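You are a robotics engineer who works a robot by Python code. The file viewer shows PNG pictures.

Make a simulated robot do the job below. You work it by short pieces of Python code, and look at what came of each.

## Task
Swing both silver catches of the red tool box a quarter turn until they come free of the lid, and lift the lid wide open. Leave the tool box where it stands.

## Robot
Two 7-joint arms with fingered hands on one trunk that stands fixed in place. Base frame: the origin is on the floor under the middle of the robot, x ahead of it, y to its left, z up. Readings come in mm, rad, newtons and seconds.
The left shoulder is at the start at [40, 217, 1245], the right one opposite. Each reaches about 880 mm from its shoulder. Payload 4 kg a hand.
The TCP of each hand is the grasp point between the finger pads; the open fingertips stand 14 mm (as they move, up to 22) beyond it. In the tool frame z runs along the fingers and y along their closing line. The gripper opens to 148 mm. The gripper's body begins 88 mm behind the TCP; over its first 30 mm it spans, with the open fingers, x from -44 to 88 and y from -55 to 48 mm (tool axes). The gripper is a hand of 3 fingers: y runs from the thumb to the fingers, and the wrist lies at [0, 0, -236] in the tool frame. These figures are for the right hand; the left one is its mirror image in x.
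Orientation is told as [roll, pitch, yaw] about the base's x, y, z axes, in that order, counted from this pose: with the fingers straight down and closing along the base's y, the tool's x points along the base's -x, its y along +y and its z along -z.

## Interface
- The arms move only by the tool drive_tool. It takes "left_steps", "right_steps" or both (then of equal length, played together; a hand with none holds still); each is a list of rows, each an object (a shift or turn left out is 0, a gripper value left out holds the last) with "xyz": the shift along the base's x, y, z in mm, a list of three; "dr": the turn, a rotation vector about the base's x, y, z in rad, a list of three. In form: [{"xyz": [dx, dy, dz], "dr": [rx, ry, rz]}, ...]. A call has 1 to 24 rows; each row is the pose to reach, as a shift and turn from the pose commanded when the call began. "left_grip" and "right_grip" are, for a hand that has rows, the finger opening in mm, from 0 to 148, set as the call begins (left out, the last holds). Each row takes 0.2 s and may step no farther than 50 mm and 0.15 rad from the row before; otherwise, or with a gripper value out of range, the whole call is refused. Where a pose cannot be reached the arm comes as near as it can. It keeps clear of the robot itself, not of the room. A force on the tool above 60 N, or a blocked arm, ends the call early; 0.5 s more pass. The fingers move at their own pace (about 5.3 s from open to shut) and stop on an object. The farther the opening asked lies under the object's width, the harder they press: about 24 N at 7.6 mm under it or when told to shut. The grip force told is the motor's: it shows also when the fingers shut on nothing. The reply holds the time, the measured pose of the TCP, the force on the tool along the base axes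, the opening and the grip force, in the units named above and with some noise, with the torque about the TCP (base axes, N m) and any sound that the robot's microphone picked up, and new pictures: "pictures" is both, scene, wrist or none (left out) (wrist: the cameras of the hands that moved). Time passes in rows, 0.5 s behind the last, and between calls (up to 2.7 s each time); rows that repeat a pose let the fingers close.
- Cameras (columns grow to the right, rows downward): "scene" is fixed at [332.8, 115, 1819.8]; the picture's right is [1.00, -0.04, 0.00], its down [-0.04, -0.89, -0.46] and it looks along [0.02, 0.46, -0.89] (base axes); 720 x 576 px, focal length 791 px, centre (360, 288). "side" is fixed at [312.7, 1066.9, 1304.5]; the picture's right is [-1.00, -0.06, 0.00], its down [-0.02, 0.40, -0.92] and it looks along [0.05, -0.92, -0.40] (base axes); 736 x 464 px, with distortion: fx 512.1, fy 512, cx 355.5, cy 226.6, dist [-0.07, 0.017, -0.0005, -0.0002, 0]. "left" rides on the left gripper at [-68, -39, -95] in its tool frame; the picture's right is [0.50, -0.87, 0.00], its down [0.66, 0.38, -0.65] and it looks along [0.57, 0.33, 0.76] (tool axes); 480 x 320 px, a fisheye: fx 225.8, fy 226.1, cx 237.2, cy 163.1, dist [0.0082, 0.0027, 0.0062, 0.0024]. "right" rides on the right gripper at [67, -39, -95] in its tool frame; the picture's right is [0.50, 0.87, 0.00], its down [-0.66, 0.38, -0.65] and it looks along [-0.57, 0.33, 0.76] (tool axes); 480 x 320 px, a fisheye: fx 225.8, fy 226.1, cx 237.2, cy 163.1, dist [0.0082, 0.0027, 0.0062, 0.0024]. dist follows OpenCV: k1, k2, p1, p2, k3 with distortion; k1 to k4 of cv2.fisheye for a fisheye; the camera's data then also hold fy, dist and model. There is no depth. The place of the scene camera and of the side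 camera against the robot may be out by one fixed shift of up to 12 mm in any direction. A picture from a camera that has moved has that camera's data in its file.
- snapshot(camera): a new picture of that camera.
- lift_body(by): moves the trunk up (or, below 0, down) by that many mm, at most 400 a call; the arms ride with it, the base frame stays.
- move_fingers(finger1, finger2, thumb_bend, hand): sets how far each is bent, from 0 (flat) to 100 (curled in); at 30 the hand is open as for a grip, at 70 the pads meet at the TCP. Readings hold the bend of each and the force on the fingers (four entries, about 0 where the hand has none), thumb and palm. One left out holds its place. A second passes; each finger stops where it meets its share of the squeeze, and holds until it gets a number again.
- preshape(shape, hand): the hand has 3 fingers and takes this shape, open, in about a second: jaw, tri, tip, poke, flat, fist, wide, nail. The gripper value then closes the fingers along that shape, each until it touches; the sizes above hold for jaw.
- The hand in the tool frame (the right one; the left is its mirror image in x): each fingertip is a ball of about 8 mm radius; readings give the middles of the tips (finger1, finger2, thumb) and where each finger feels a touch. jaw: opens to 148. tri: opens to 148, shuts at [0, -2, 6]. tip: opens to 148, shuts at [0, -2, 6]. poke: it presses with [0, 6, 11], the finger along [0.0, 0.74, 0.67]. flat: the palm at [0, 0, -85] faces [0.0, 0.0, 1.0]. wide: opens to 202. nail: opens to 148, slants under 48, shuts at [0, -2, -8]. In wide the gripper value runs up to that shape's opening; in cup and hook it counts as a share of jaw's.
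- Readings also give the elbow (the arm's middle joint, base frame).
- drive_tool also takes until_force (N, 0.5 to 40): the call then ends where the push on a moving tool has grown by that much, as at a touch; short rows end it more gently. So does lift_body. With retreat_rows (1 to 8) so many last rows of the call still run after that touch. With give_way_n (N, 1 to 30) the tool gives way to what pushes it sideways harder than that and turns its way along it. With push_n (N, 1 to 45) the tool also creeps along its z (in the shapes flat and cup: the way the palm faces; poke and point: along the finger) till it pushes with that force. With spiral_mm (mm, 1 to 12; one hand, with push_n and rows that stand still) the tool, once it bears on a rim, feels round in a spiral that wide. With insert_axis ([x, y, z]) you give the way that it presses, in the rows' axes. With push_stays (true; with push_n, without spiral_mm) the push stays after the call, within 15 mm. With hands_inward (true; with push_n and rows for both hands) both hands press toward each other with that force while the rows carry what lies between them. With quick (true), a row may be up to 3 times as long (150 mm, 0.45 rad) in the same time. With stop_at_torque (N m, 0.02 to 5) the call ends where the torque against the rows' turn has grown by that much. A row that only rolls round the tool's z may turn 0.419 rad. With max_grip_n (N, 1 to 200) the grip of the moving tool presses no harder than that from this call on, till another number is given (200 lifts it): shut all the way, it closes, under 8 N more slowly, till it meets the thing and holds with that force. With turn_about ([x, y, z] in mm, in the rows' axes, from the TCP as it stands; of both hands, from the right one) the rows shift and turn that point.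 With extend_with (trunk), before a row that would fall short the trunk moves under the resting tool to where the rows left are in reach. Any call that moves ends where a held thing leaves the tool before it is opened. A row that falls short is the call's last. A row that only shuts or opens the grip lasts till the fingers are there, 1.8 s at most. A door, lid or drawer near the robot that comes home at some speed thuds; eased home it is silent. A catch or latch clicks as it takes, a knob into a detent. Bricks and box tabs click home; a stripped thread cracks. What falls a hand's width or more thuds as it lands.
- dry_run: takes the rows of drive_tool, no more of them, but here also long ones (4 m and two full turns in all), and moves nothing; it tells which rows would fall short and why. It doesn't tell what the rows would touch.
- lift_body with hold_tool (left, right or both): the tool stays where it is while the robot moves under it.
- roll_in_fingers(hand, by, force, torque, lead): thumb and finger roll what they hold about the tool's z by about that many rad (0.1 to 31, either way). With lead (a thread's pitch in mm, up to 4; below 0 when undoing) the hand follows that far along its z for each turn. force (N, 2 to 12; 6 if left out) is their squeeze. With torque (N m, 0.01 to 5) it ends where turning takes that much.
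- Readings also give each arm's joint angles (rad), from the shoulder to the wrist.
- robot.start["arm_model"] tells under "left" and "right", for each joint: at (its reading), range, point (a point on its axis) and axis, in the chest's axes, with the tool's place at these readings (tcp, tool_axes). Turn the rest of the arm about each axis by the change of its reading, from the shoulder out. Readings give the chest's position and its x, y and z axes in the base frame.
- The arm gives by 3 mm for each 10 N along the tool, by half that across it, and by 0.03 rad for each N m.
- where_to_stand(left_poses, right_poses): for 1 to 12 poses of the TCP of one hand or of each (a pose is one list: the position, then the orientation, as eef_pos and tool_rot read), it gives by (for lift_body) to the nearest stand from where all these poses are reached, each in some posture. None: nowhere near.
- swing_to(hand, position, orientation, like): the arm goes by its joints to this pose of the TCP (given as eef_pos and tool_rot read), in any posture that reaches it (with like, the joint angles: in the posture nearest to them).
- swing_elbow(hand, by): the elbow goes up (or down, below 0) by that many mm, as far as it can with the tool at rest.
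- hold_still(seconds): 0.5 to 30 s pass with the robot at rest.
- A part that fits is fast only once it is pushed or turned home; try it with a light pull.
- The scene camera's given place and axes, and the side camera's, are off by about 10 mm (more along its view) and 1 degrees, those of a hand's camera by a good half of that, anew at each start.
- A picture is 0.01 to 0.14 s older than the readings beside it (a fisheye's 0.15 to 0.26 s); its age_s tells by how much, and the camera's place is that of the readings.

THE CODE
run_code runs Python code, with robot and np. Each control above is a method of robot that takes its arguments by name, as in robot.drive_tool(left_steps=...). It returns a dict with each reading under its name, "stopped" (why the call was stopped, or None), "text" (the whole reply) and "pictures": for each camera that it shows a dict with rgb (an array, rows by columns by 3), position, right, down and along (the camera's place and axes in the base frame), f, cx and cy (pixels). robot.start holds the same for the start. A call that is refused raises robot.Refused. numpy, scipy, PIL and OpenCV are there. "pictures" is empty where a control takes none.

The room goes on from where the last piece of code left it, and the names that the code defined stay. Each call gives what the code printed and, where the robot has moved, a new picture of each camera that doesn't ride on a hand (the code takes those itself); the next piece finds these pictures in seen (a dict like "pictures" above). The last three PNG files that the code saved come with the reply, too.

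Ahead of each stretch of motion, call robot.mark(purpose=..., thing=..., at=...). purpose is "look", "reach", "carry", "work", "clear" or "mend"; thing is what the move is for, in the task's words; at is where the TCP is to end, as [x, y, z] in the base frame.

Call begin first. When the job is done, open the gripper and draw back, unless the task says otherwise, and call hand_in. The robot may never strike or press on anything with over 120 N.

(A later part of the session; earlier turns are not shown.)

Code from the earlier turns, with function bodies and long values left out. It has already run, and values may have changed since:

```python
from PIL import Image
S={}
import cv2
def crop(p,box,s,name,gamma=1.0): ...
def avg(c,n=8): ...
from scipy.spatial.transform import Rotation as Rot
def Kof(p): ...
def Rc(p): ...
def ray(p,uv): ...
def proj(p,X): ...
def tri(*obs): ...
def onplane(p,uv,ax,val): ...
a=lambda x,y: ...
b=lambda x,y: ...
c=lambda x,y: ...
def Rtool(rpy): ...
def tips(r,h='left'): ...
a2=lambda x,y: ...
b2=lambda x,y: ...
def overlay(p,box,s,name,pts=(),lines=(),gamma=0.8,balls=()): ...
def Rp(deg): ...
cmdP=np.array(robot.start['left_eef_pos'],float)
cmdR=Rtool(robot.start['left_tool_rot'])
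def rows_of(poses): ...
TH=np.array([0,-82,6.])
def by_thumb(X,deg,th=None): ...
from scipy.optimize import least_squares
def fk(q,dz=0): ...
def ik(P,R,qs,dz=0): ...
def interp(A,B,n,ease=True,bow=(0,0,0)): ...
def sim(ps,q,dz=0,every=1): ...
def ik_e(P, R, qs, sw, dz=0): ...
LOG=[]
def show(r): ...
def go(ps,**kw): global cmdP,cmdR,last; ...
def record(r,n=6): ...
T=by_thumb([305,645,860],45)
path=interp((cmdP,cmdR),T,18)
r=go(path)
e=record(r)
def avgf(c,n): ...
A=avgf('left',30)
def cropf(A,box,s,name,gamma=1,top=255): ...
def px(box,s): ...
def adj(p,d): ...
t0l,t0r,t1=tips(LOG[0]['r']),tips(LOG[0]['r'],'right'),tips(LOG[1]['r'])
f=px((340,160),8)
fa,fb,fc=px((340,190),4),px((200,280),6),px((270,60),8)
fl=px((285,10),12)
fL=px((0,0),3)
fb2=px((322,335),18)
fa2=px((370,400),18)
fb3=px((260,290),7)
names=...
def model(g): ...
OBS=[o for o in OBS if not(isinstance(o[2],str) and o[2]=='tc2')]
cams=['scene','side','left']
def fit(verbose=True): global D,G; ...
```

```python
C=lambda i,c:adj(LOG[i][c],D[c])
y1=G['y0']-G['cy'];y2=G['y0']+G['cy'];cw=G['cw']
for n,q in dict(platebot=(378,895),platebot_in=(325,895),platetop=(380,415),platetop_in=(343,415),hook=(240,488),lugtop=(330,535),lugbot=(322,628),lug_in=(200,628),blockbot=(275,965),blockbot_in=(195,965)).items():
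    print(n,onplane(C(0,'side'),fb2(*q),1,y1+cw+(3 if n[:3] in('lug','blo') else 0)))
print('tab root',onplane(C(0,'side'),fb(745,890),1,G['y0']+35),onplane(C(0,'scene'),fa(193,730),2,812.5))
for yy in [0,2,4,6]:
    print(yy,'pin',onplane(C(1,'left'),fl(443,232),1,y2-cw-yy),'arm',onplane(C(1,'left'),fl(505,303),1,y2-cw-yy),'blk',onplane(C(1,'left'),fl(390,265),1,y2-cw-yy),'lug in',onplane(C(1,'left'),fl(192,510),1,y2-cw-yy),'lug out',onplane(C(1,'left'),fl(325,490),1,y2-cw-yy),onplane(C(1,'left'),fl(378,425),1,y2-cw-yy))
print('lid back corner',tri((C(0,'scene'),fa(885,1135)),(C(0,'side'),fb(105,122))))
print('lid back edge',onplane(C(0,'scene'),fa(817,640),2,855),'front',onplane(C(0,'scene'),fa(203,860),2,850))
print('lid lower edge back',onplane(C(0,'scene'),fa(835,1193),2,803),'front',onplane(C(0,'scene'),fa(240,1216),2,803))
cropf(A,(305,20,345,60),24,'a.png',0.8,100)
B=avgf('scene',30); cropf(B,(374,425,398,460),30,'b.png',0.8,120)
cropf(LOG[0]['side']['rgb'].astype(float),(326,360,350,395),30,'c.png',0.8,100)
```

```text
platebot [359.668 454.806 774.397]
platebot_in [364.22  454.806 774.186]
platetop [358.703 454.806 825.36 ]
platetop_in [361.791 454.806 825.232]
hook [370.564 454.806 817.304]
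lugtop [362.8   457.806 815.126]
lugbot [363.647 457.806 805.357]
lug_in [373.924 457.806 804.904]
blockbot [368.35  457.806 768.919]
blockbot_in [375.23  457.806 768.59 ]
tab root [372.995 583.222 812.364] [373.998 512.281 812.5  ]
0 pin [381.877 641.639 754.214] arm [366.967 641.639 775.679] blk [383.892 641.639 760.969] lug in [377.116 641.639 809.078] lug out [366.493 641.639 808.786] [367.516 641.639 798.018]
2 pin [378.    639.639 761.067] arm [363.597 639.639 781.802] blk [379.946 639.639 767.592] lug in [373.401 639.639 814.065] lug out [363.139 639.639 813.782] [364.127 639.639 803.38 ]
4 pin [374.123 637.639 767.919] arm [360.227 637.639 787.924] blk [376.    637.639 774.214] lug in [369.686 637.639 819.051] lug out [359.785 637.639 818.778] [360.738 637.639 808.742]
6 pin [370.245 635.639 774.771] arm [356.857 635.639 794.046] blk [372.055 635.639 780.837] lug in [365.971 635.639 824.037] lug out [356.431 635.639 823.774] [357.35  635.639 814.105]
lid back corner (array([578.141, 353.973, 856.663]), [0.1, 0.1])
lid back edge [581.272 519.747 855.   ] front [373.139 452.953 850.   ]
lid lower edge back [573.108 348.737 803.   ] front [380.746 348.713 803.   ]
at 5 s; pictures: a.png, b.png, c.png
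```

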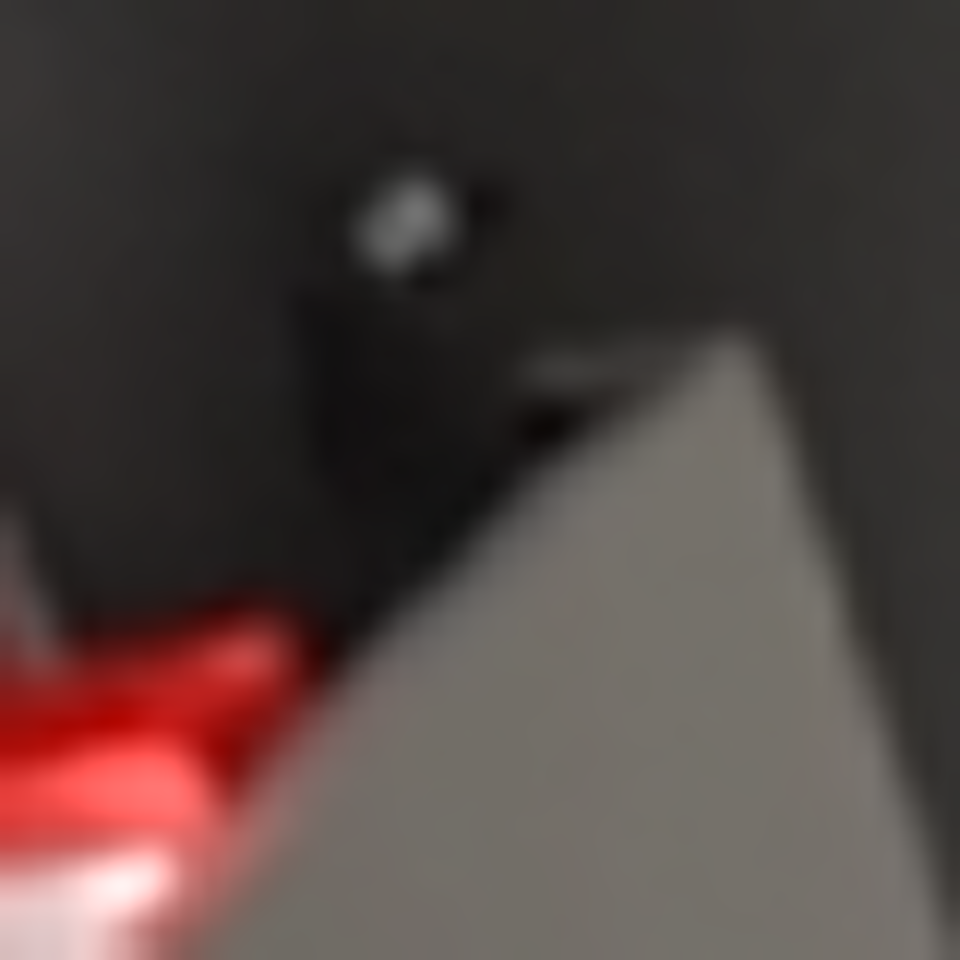

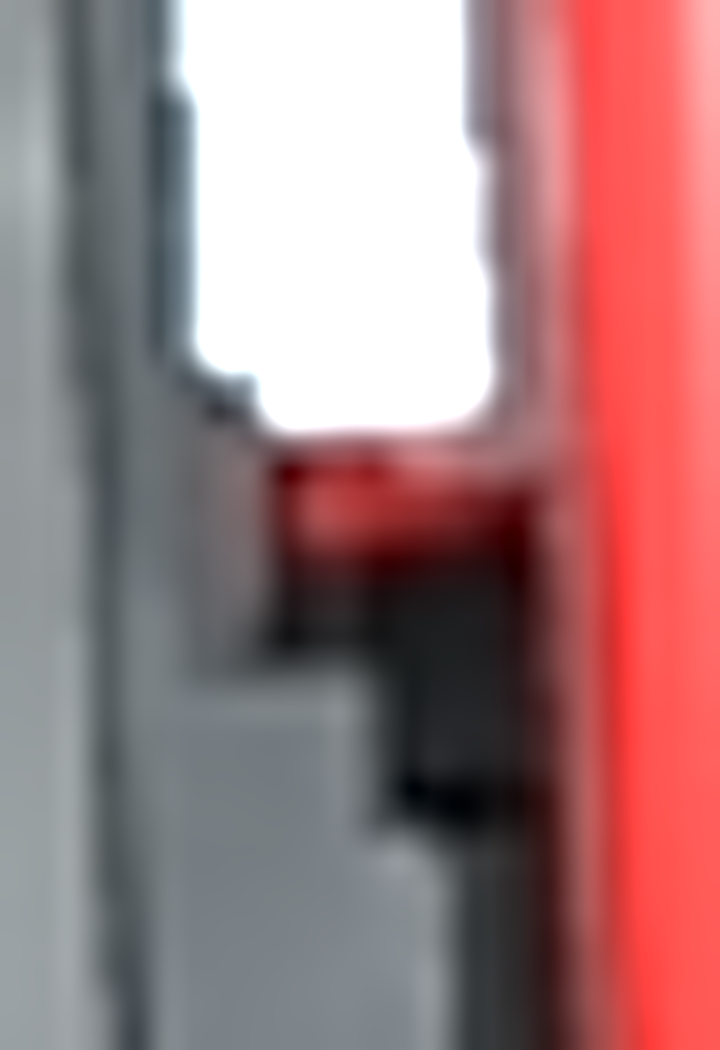

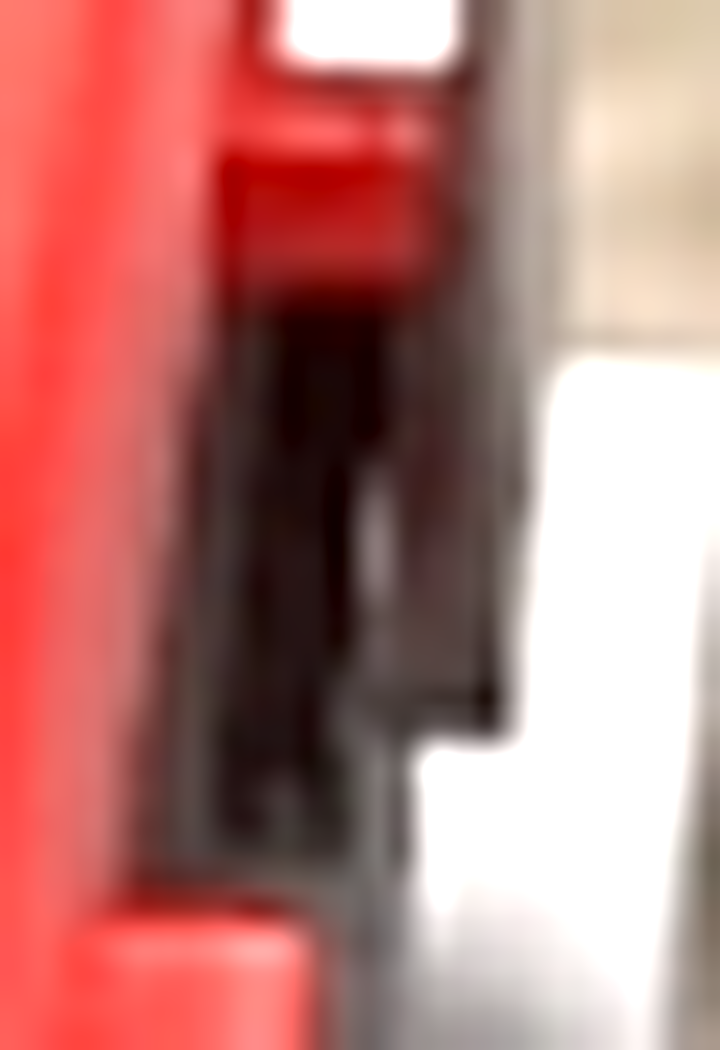

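```python
def sync(n=8):
    global cmdP,cmdR,TH
    rs=[robot.snapshot(camera='left') for i in range(n)]
    cmdP=np.mean([x['left_eef_pos'] for x in rs],0); cmdR=Rot.from_matrix([Rtool(x['left_tool_rot']) for x in rs]).mean().as_matrix()
    ft=np.mean([x['left_fingertips'] for x in rs],0); TH=ft[2]
    T=cmdP+ft@cmdR.T; print('sync',cmdP,'tips',T.round(1).tolist(),'F',np.mean([x['left_ft_force'] for x in rs],0)); return T
T=sync()
PIN=np.array([370.5,775.5])
def arc(y,n=14,x0=364.5,z0=831,end=90):
    out=[];r0=np.hypot(x0-PIN[0],z0-PIN[1]);a0=np.arctan2(PIN[0]-x0,z0-PIN[1])
    for i in range(1,n+1):
        s=i/n;an=a0+(np.radians(end)-a0)*s;rr=50+(r0-50)*max(0,1-s*2.5)
        out.append(by_thumb([PIN[0]-rr*np.sin(an),y,PIN[1]+rr*np.cos(an)],45+14*s*s))
    return out
chk=[by_thumb([363,y2,843],45)]+arc(y2,4)+[by_thumb([315,y2-30,830],50),by_thumb([363,y1,843],45)]+arc(y1,4)
print(robot.dry_run(left_steps=rows_of(chk))['text'])
Tg=by_thumb([362,y2,842],45)
robot.mark(purpose='reach',thing='left silver catch of the red tool box',at=[float(v) for v in Tg[0]])
r=go(interp((cmdP,cmdR),Tg,7,bow=(2,0,4)))
e=record(r);T=sync()
overlay(C(-1,'left'),(280,10,440,170),7,'l.png',balls=list(T),pts=list(model(G).values()))
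overlay(C(-1,'side'),(290,400,370,464),12,'b.png',balls=list(T),pts=list(model(G).values()))
```

```text
Traceback (most recent call last):
  File "code14", line 8, in <module>
    T=sync()
  File "code14", line 5, in sync
    cmdP=np.mean([x['left_eef_pos'] for x in rs],0); cmdR=Rot.from_matrix([Rtool(x['left_tool_rot']) for x in rs]).mean().as_matrix()
                  ~^^^^^^^^^^^^^^^^
KeyError: 'left_eef_pos'
at 5 s; pictures: none, as the robot has not moved
```

```python
def sync():
    global cmdP,cmdR
    cmdP=np.array(last['left_eef_pos'],float); cmdR=Rtool(last['left_tool_rot'])
sync()
print('cam-derived TCP',LOG[1]['left']['position']-cmdR@np.array([-68,-39,-95.]),cmdP)
PIN=np.array([370.5,775.5])
def arc(y,n=14,x0=364.5,z0=831,end=90):
    out=[];r0=np.hypot(x0-PIN[0],z0-PIN[1]);a0=np.arctan2(PIN[0]-x0,z0-PIN[1])
    for i in range(1,n+1):
        s=i/n;an=a0+(np.radians(end)-a0)*s;rr=50+(r0-50)*max(0,1-s*2.5)
        out.append(by_thumb([PIN[0]-rr*np.sin(an),y,PIN[1]+rr*np.cos(an)],45+14*s*s))
    return out
chk=[by_thumb([363,y2,843],45)]+arc(y2,4)+[by_thumb([315,y2-30,830],50),by_thumb([363,y1,843],45)]+arc(y1,4)
print(robot.dry_run(left_steps=rows_of(chk))['text'])
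Tg=by_thumb([362,y2,842],45)
robot.mark(purpose='reach',thing='left silver catch of the red tool box',at=[float(v) for v in Tg[0]])
r=go(interp((cmdP,cmdR),Tg,7,bow=(2,0,4)))
e=record(r);T=tips(r)
overlay(C(-1,'left'),(280,10,440,170),7,'l.png',balls=list(T),pts=list(model(G).values()))
overlay(C(-1,'side'),(290,400,370,464),12,'b.png',balls=list(T),pts=list(model(G).values()))
```

```text
cam-derived TCP [358.267 646.145 925.471] [356.5 643.9 922.5]
every row is in reach
left fingertips at the last pose, as now bent (base frame): [[384.0, 365.0, 883.0], [385.0, 507.0, 883.0], [321.0, 437.0, 777.0]]
stopped None t 6.8 P [416.6, 658.8, 906.5] rot [0.783, -0.006, -1.577] F [0.0, 0.5, 0.4] w 147.9 ff [0.1, 0.0, 0.1, 0.1, 0.0, 0.0] bend [30.0, 30.0, 30.0]
 tips [[449.7, 587.7, 931.6], [450.4, 729.9, 931.4], [362.1, 658.6, 844.9]] q [1.388, 0.503, 2.014, 1.494, -0.089, -2.005, -1.504] elbow [341.7, 415.7, 1178.1]
   left joints allow a turn about the tool's z of: [2.793, -5.236]
at 7 s; pictures: scene, side, l.png, b.png
```

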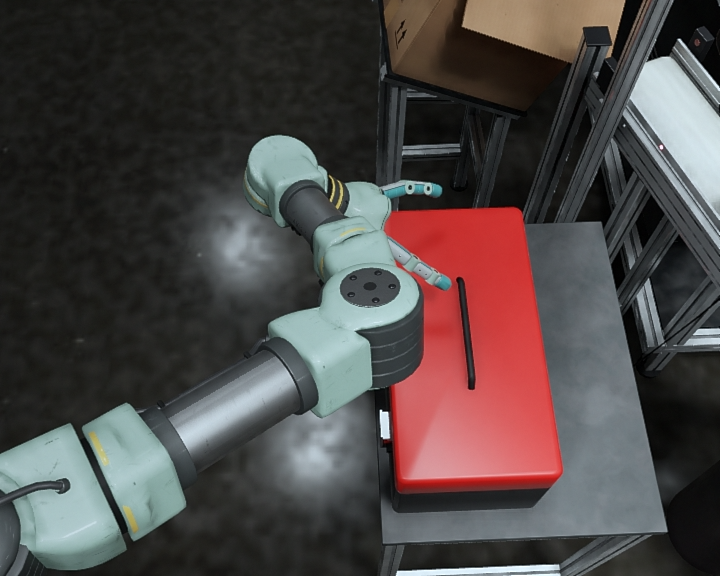

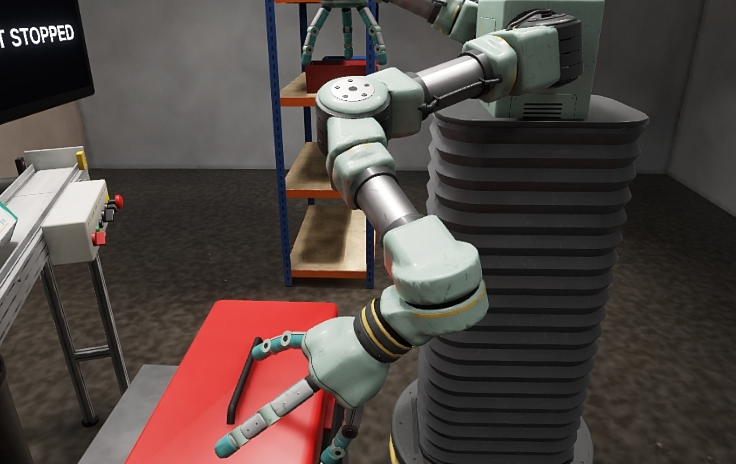

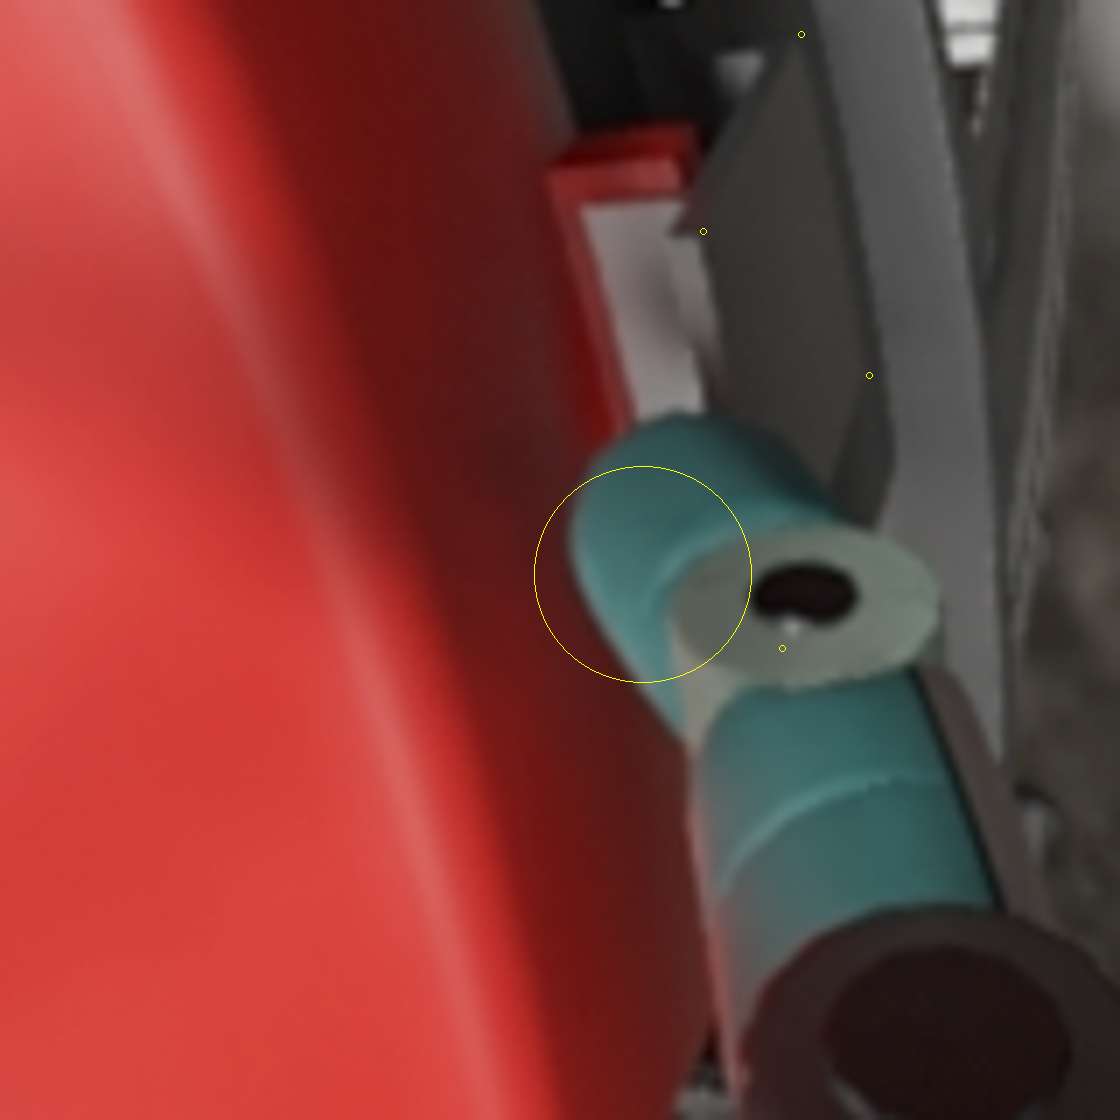

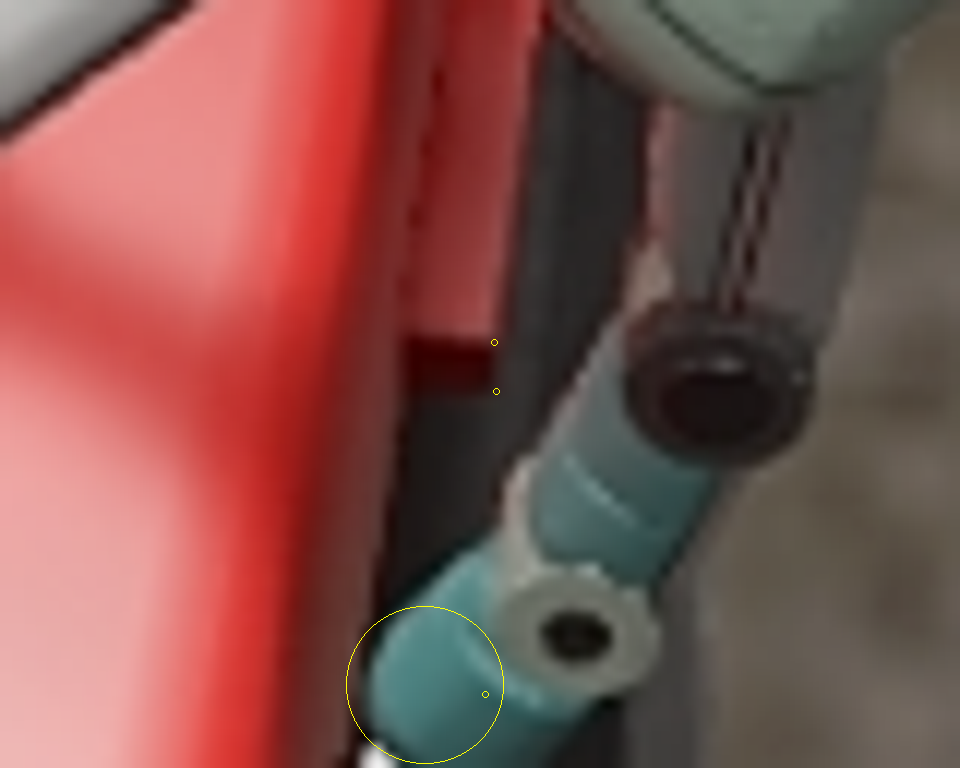

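```python
for i in range(3):
    p=LOG[i]['left'];rr=LOG[i]['r'];R=Rtool(rr['left_tool_rot'])
    print(i,p['position'],p['position']-rr['left_eef_pos'],(p['position']-rr['left_eef_pos'])@R,Rot.from_matrix(R.T@Rc(p)).as_rotvec(),rr['left_fingertips'][2],rr['chest position'])
for k in range(5): print(robot.snapshot(camera='left')['pictures']['left']['position'])
print(robot.snapshot(camera='left')['text'])
uvT=px((280,10),7)(684,535)
for i,uv in ((1,px((260,290),7)(837,1043)),(2,px((290,400),12)(447,702))):
    X=tri((C(i,'left'),uvT),(C(i,'side'),uv));print(i,X,(X[0]-C(i,'left')['position'])@Rc(C(i,'left')))
```

```text
0 [ 233.5  550.  1306.1] [ 68.7 -38.3  96.7] [-68.448 -38.231 -96.906] [-0.642  0.373 -1.   ] [-0.2, -82.1, 5.2] [5.7, 2.8, 1244.7]
1 [263.8 578.  965.5] [-92.7 -65.9  43. ] [-65.769 -35.643 -95.86 ] [-0.645  0.372 -1.003] [-0.2, -82.1, 5.2] [5.1, 1.7, 1247.3]
2 [320.9 593.1 947.3] [-95.7 -65.7  40.8] [-66.536 -39.042 -95.855] [-0.646  0.373 -1.002] [-0.2, -82.1, 5.2] [5.3, 1.7, 1247.3]
[320.9 593.1 947.3]
[320.9 593.1 947.3]
[320.9 593.1 947.3]
[320.9 593.1 947.3]
[320.9 593.1 947.3]
taken
1 (array([301.747, 642.696, 859.728]), [0.2, 0.2]) [ 67.08  -36.805  89.883]
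2 (array([359.914, 657.405, 841.472]), [0.2, 0.2]) [ 66.833 -36.904  90.246]
at 7 s; pictures: none, as the robot has not moved
```

```python
TC=np.array([67,-36.9,90.1])
def thumb_cam(p=None):
    p=adj(p or robot.snapshot(camera='left')['pictures']['left'],D['left']); return p['position']+Rc(p)@TC
def sync():
    global cmdP
    t=thumb_cam(); cmdP=t-cmdR@TH; print('thumb',t); return t
sync()
path=[by_thumb([362.5,659,839],45),by_thumb([364.3,659.5,836],45),by_thumb([364.8,659.5,833.5],45),by_thumb([364.8,659.5,831.5],45),by_thumb([364.6,659.5,829.5],45),by_thumb([364.2,659.5,828],45)]
robot.mark(purpose='reach',thing='left silver catch of the red tool box',at=[float(v) for v in path[-1][0]])
r=go(path,until_force=5)
e=record(r);print(thumb_cam())
overlay(C(-1,'left'),(280,10,440,170),7,'l.png',balls=[thumb_cam()],pts=list(model(G).values()))
```

```text
thumb [359.689 657.419 841.415]
stopped None t 8.7 P [420.4, 660.8, 893.5] rot [0.79, 0.002, -1.575] F [0.3, -0.1, 1.7] w 147.3 ff [0.0, 0.1, 0.0, 0.1, 2.6, 0.0] bend [30.0, 30.0, 30.0]
 tips [[453.5, 589.6, 918.3], [453.9, 731.8, 919.2], [368.1, 661.8, 831.9]] q [1.349, 0.501, 2.033, 1.452, -0.068, -1.97, -1.51] elbow [339.4, 415.4, 1166.4]
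   left_touch: [-, -, [0.0, -84.8, 6.8]]
   left joints allow a turn about the tool's z of: [2.618, -5.236]
[365.26  659.38  827.792]
at 9 s; pictures: scene, side, l.png
```

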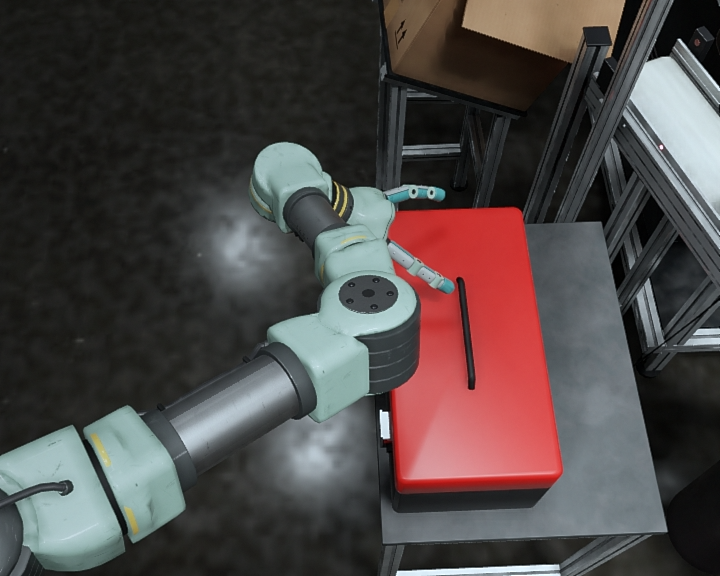

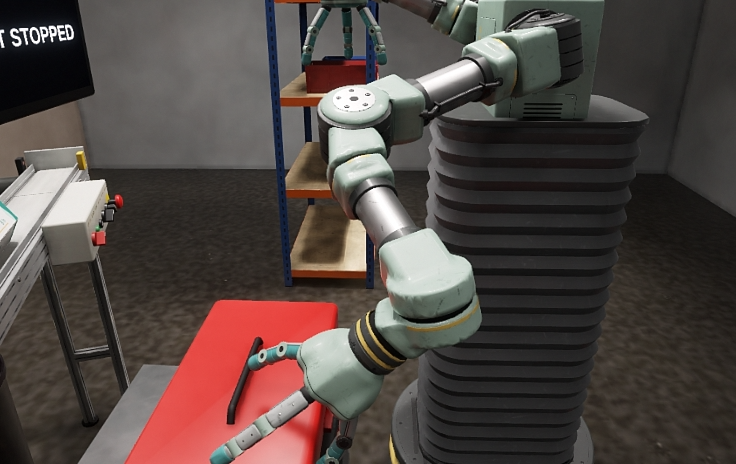

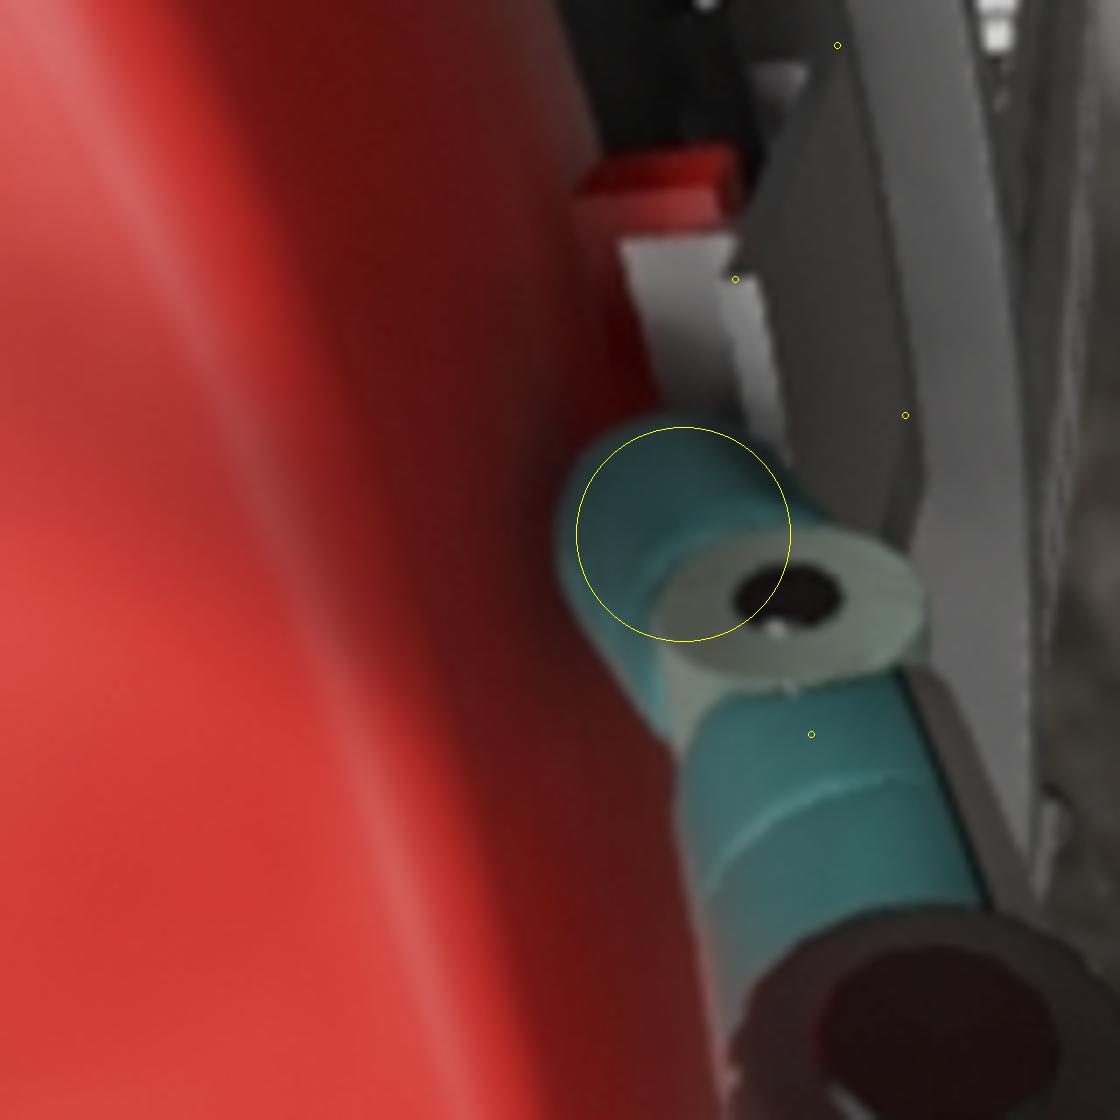

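```python
path=arc(659.5,16,364.2,828,end=91)
robot.mark(purpose='work',thing='left silver catch of the red tool box',at=[float(v) for v in path[-1][0]])
r=go(path,until_force=12)
e=record(r);print(thumb_cam())
def catch_lines(y,deg):
    an=np.radians(deg)
    def P(x,z,yy): return np.array([PIN[0]+x*np.cos(an)-z*np.sin(an),yy,PIN[1]+x*np.sin(an)+z*np.cos(an)])
    L=[]
    for yy in (y-cw,y+cw): L+=[(P(-11.7,-1,yy),P(-11.7,49.5,yy)),(P(-8.7,42,yy),P(0,42,yy))]
    L+=[(P(-11.7,49.5,y-cw),P(-11.7,49.5,y+cw)),(P(0,42,y-cw),P(0,42,y+cw))]
    return L
overlay(C(-1,'left'),(240,0,440,170),6,'l.png',balls=[thumb_cam()],lines=catch_lines(y2,90))
```

```text
stopped None t 12.3 P [359.5, 663.1, 851.2] rot [1.03, -0.002, -1.573] F [-0.2, 1.0, 0.4] w 147.3 ff [0.1, 0.1, 0.0, 0.1, 0.8, 0.0] bend [30.0, 30.0, 30.0]
 tips [[385.9, 592.1, 883.5], [385.8, 734.3, 883.8], [322.6, 663.7, 777.7]] q [1.22, 0.71, 2.379, 1.4, 0.119, -2.182, -1.689] elbow [279.2, 470.9, 1139.3]
   left_touch: [-, -, [1.5, -88.4, 11.9]]
   left joints allow a turn about the tool's z of: [2.269, -5.061]
[322.875 660.851 774.424]
at 12 s; pictures: scene, side, l.png
```

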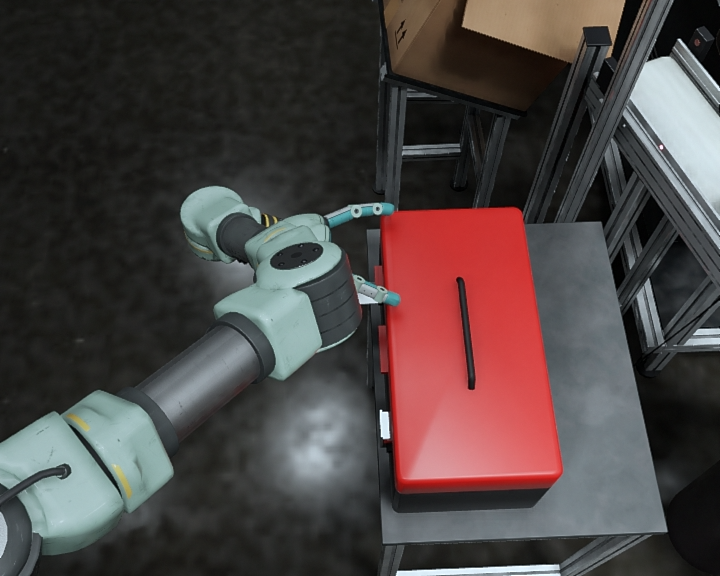

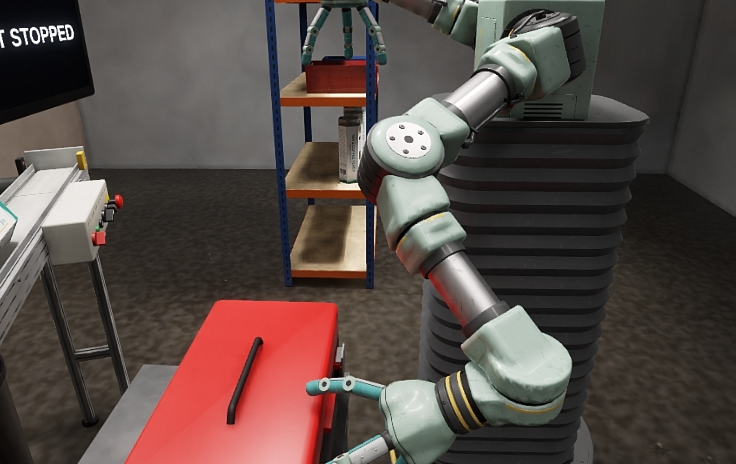

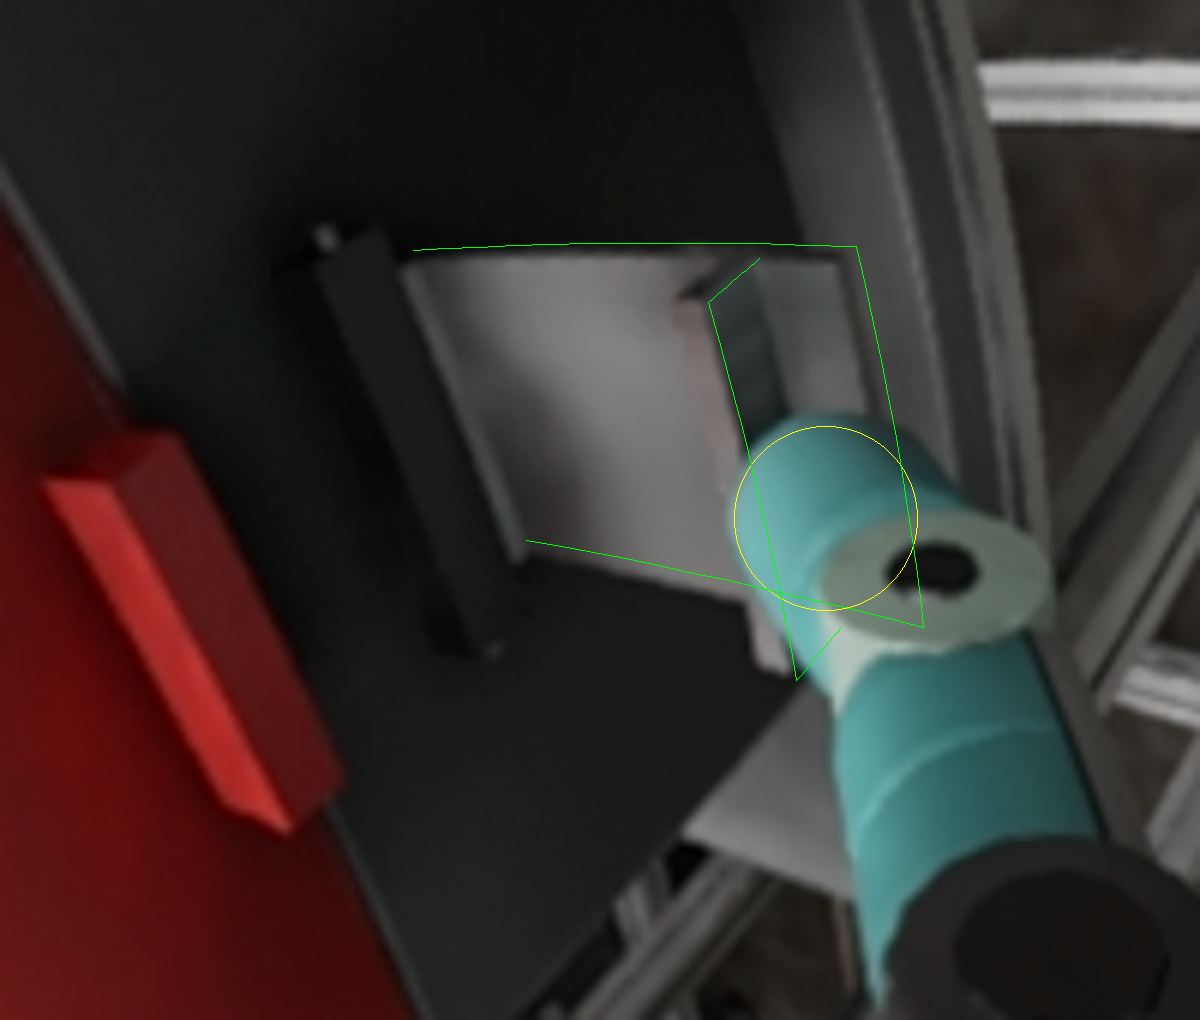

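```python
f=px((240,0),6)
print('plate inner root',onplane(C(-1,'left'),f(420,266),1,y2-cw),'tip',onplane(C(-1,'left'),f(836,263),1,y2-cw),'hook',onplane(C(-1,'left'),f(700,297),1,y2-cw),onplane(C(-1,'left'),f(786,675),1,y2+cw))
t=sync()
def bez(pts,n,ease=True):
    pts=np.array(pts,float);out=[]
    for i in range(1,n+1):
        s=i/n
        if ease: s=s*s*(3-2*s)
        p=pts.copy()
        while len(p)>1: p=p[:-1]*(1-s)+p[1:]*s
        out.append(p[0])
    return out
path=[by_thumb(p[:3],p[3]) for p in bez([[*t,59],[312,t[1]-5,860,52],[345,y1+50,865,45],[362.5,y1,841,45]],14)]
print(robot.dry_run(left_steps=rows_of(path))['text'])
robot.mark(purpose='reach',thing='right silver catch of the red tool box',at=[float(v) for v in path[-1][0]])
r=go(path)
e=record(r);print(thumb_cam())
overlay(C(-1,'left'),(240,0,440,320),4,'l.png',balls=[thumb_cam()],lines=catch_lines(y2,90),pts=list(model(G).values()))
overlay(C(-1,'side'),(300,310,400,464),8,'b.png',balls=[thumb_cam()],pts=list(model(G).values()))
```

```text
plate inner root [367.051 641.639 767.907] tip [321.27  641.639 767.136] hook [329.818 641.639 774.569] [329.853 678.179 775.256]
thumb [322.875 660.851 774.424]
every row is in reach
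left fingertips at the last pose, as now bent (base frame): [[450.0, 367.0, 931.0], [450.0, 509.0, 931.0], [363.0, 438.0, 844.0]]
stopped None t 15.5 P [414.3, 439.4, 905.7] rot [0.79, 0.003, -1.572] F [0.4, -0.2, 0.2] w 147.3 ff [0.0, 0.1, 0.0, 0.0, 0.1, 0.0] bend [30.0, 30.0, 30.0]
 tips [[447.6, 368.3, 930.4], [447.6, 510.5, 931.5], [361.0, 440.4, 843.1]] q [1.532, 0.04, 2.231, 2.229, 0.143, -2.124, -1.763] elbow [401.3, 255.9, 1211.7]
   left joints allow a turn about the tool's z of: [3.142, -5.411]
[360.198 437.113 839.678]
at 16 s; pictures: scene, side, l.png, b.png
```

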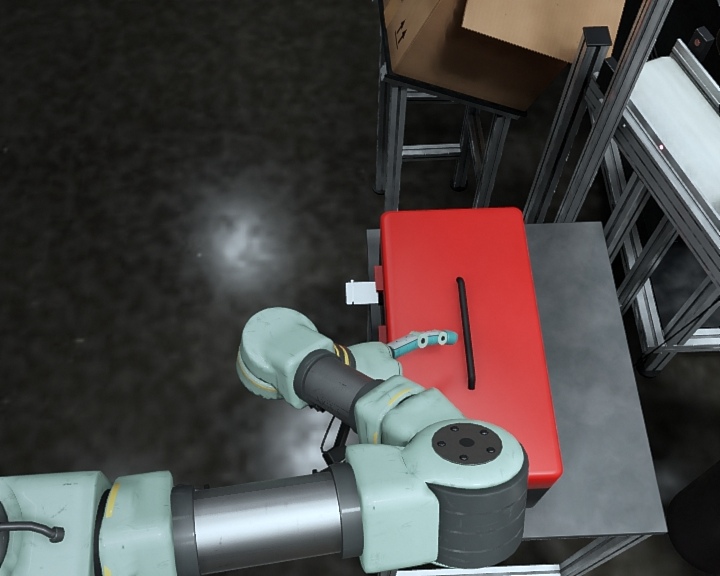

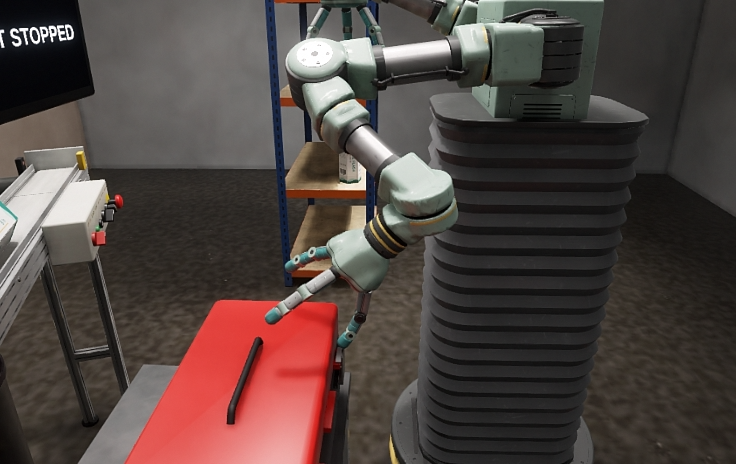

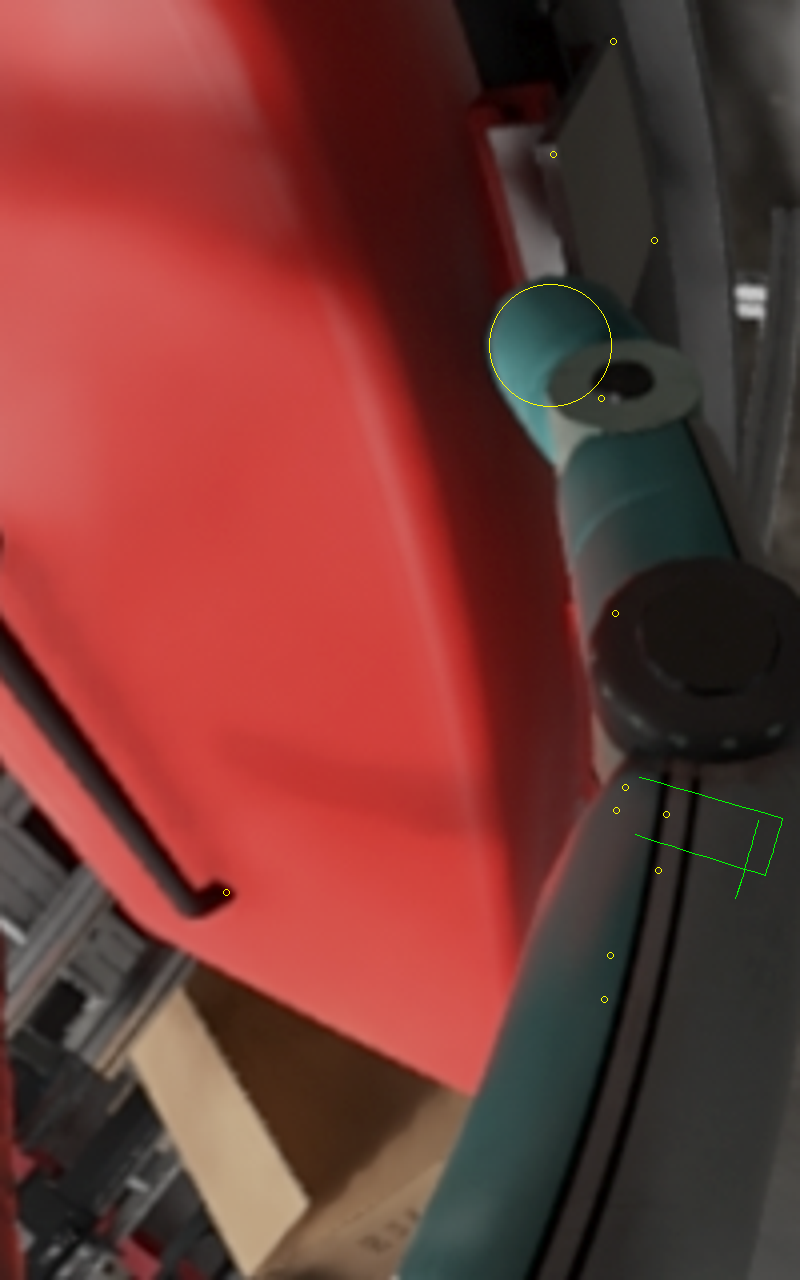

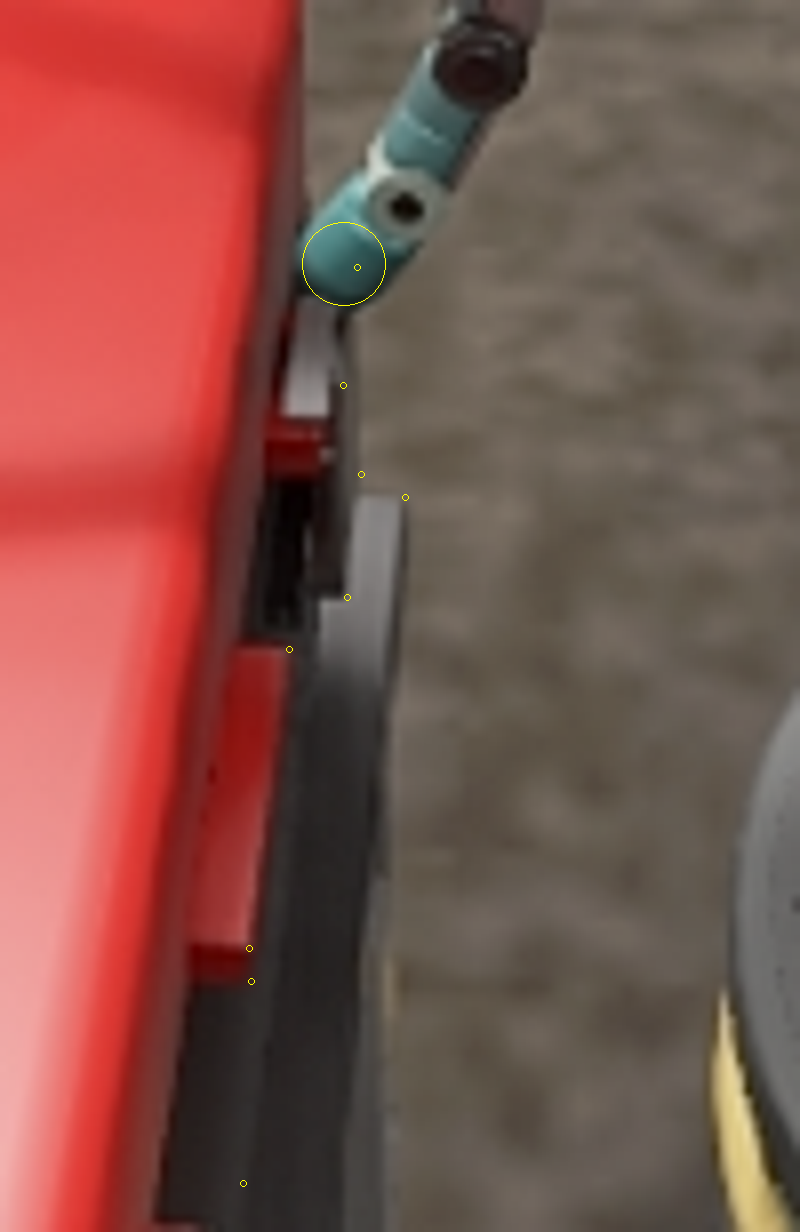

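```python
t=sync()
path=[by_thumb([362.8,y1,838],45),by_thumb([364.6,y1,835],45),by_thumb([365,y1,831.5],45),by_thumb([364.4,y1,828],45)]+arc(y1,16,364.4,828,end=91)
d=robot.dry_run(left_steps=rows_of(path))['text'];print(d)
if d.startswith('every'):
    robot.mark(purpose='work',thing='right silver catch of the red tool box',at=[float(v) for v in path[-1][0]])
    r=go(path,until_force=12)
    e=record(r);print(thumb_cam())
    overlay(C(-1,'left'),(200,0,440,320),4,'l.png',balls=[thumb_cam()],lines=catch_lines(y1,90),pts=[model(G)[k] for k in('tab1','tab2','tab2b')])
    overlay(C(-1,'side'),(300,310,400,464),8,'b.png',balls=[thumb_cam()],lines=catch_lines(y1,90))
```

```text
thumb [360.198 437.113 839.678]
every row is in reach
left fingertips at the last pose, as now bent (base frame): [[386.0, 366.0, 884.0], [387.0, 508.0, 884.0], [324.0, 437.0, 779.0]]
stopped None t 20.2 P [360.3, 438.0, 852.8] rot [1.029, -0.001, -1.571] F [-0.6, 0.0, -0.4] w 147.4 ff [0.0, 0.0, 0.0, 0.0, 0.7, 0.0] bend [30.0, 30.0, 30.0]
 tips [[386.8, 367.0, 885.0], [386.5, 509.2, 885.4], [323.3, 438.6, 779.3]] q [1.328, 0.33, 2.569, 2.152, 0.681, -2.717, -1.696] elbow [363.6, 351.8, 1136.9]
   left_touch: [-, -, [1.2, -82.6, 11.9]]
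   left joints allow a turn about the tool's z of: [1.571, -4.712]
[321.733 436.06  776.14 ]
at 20 s; pictures: scene, side, l.png, b.png
```

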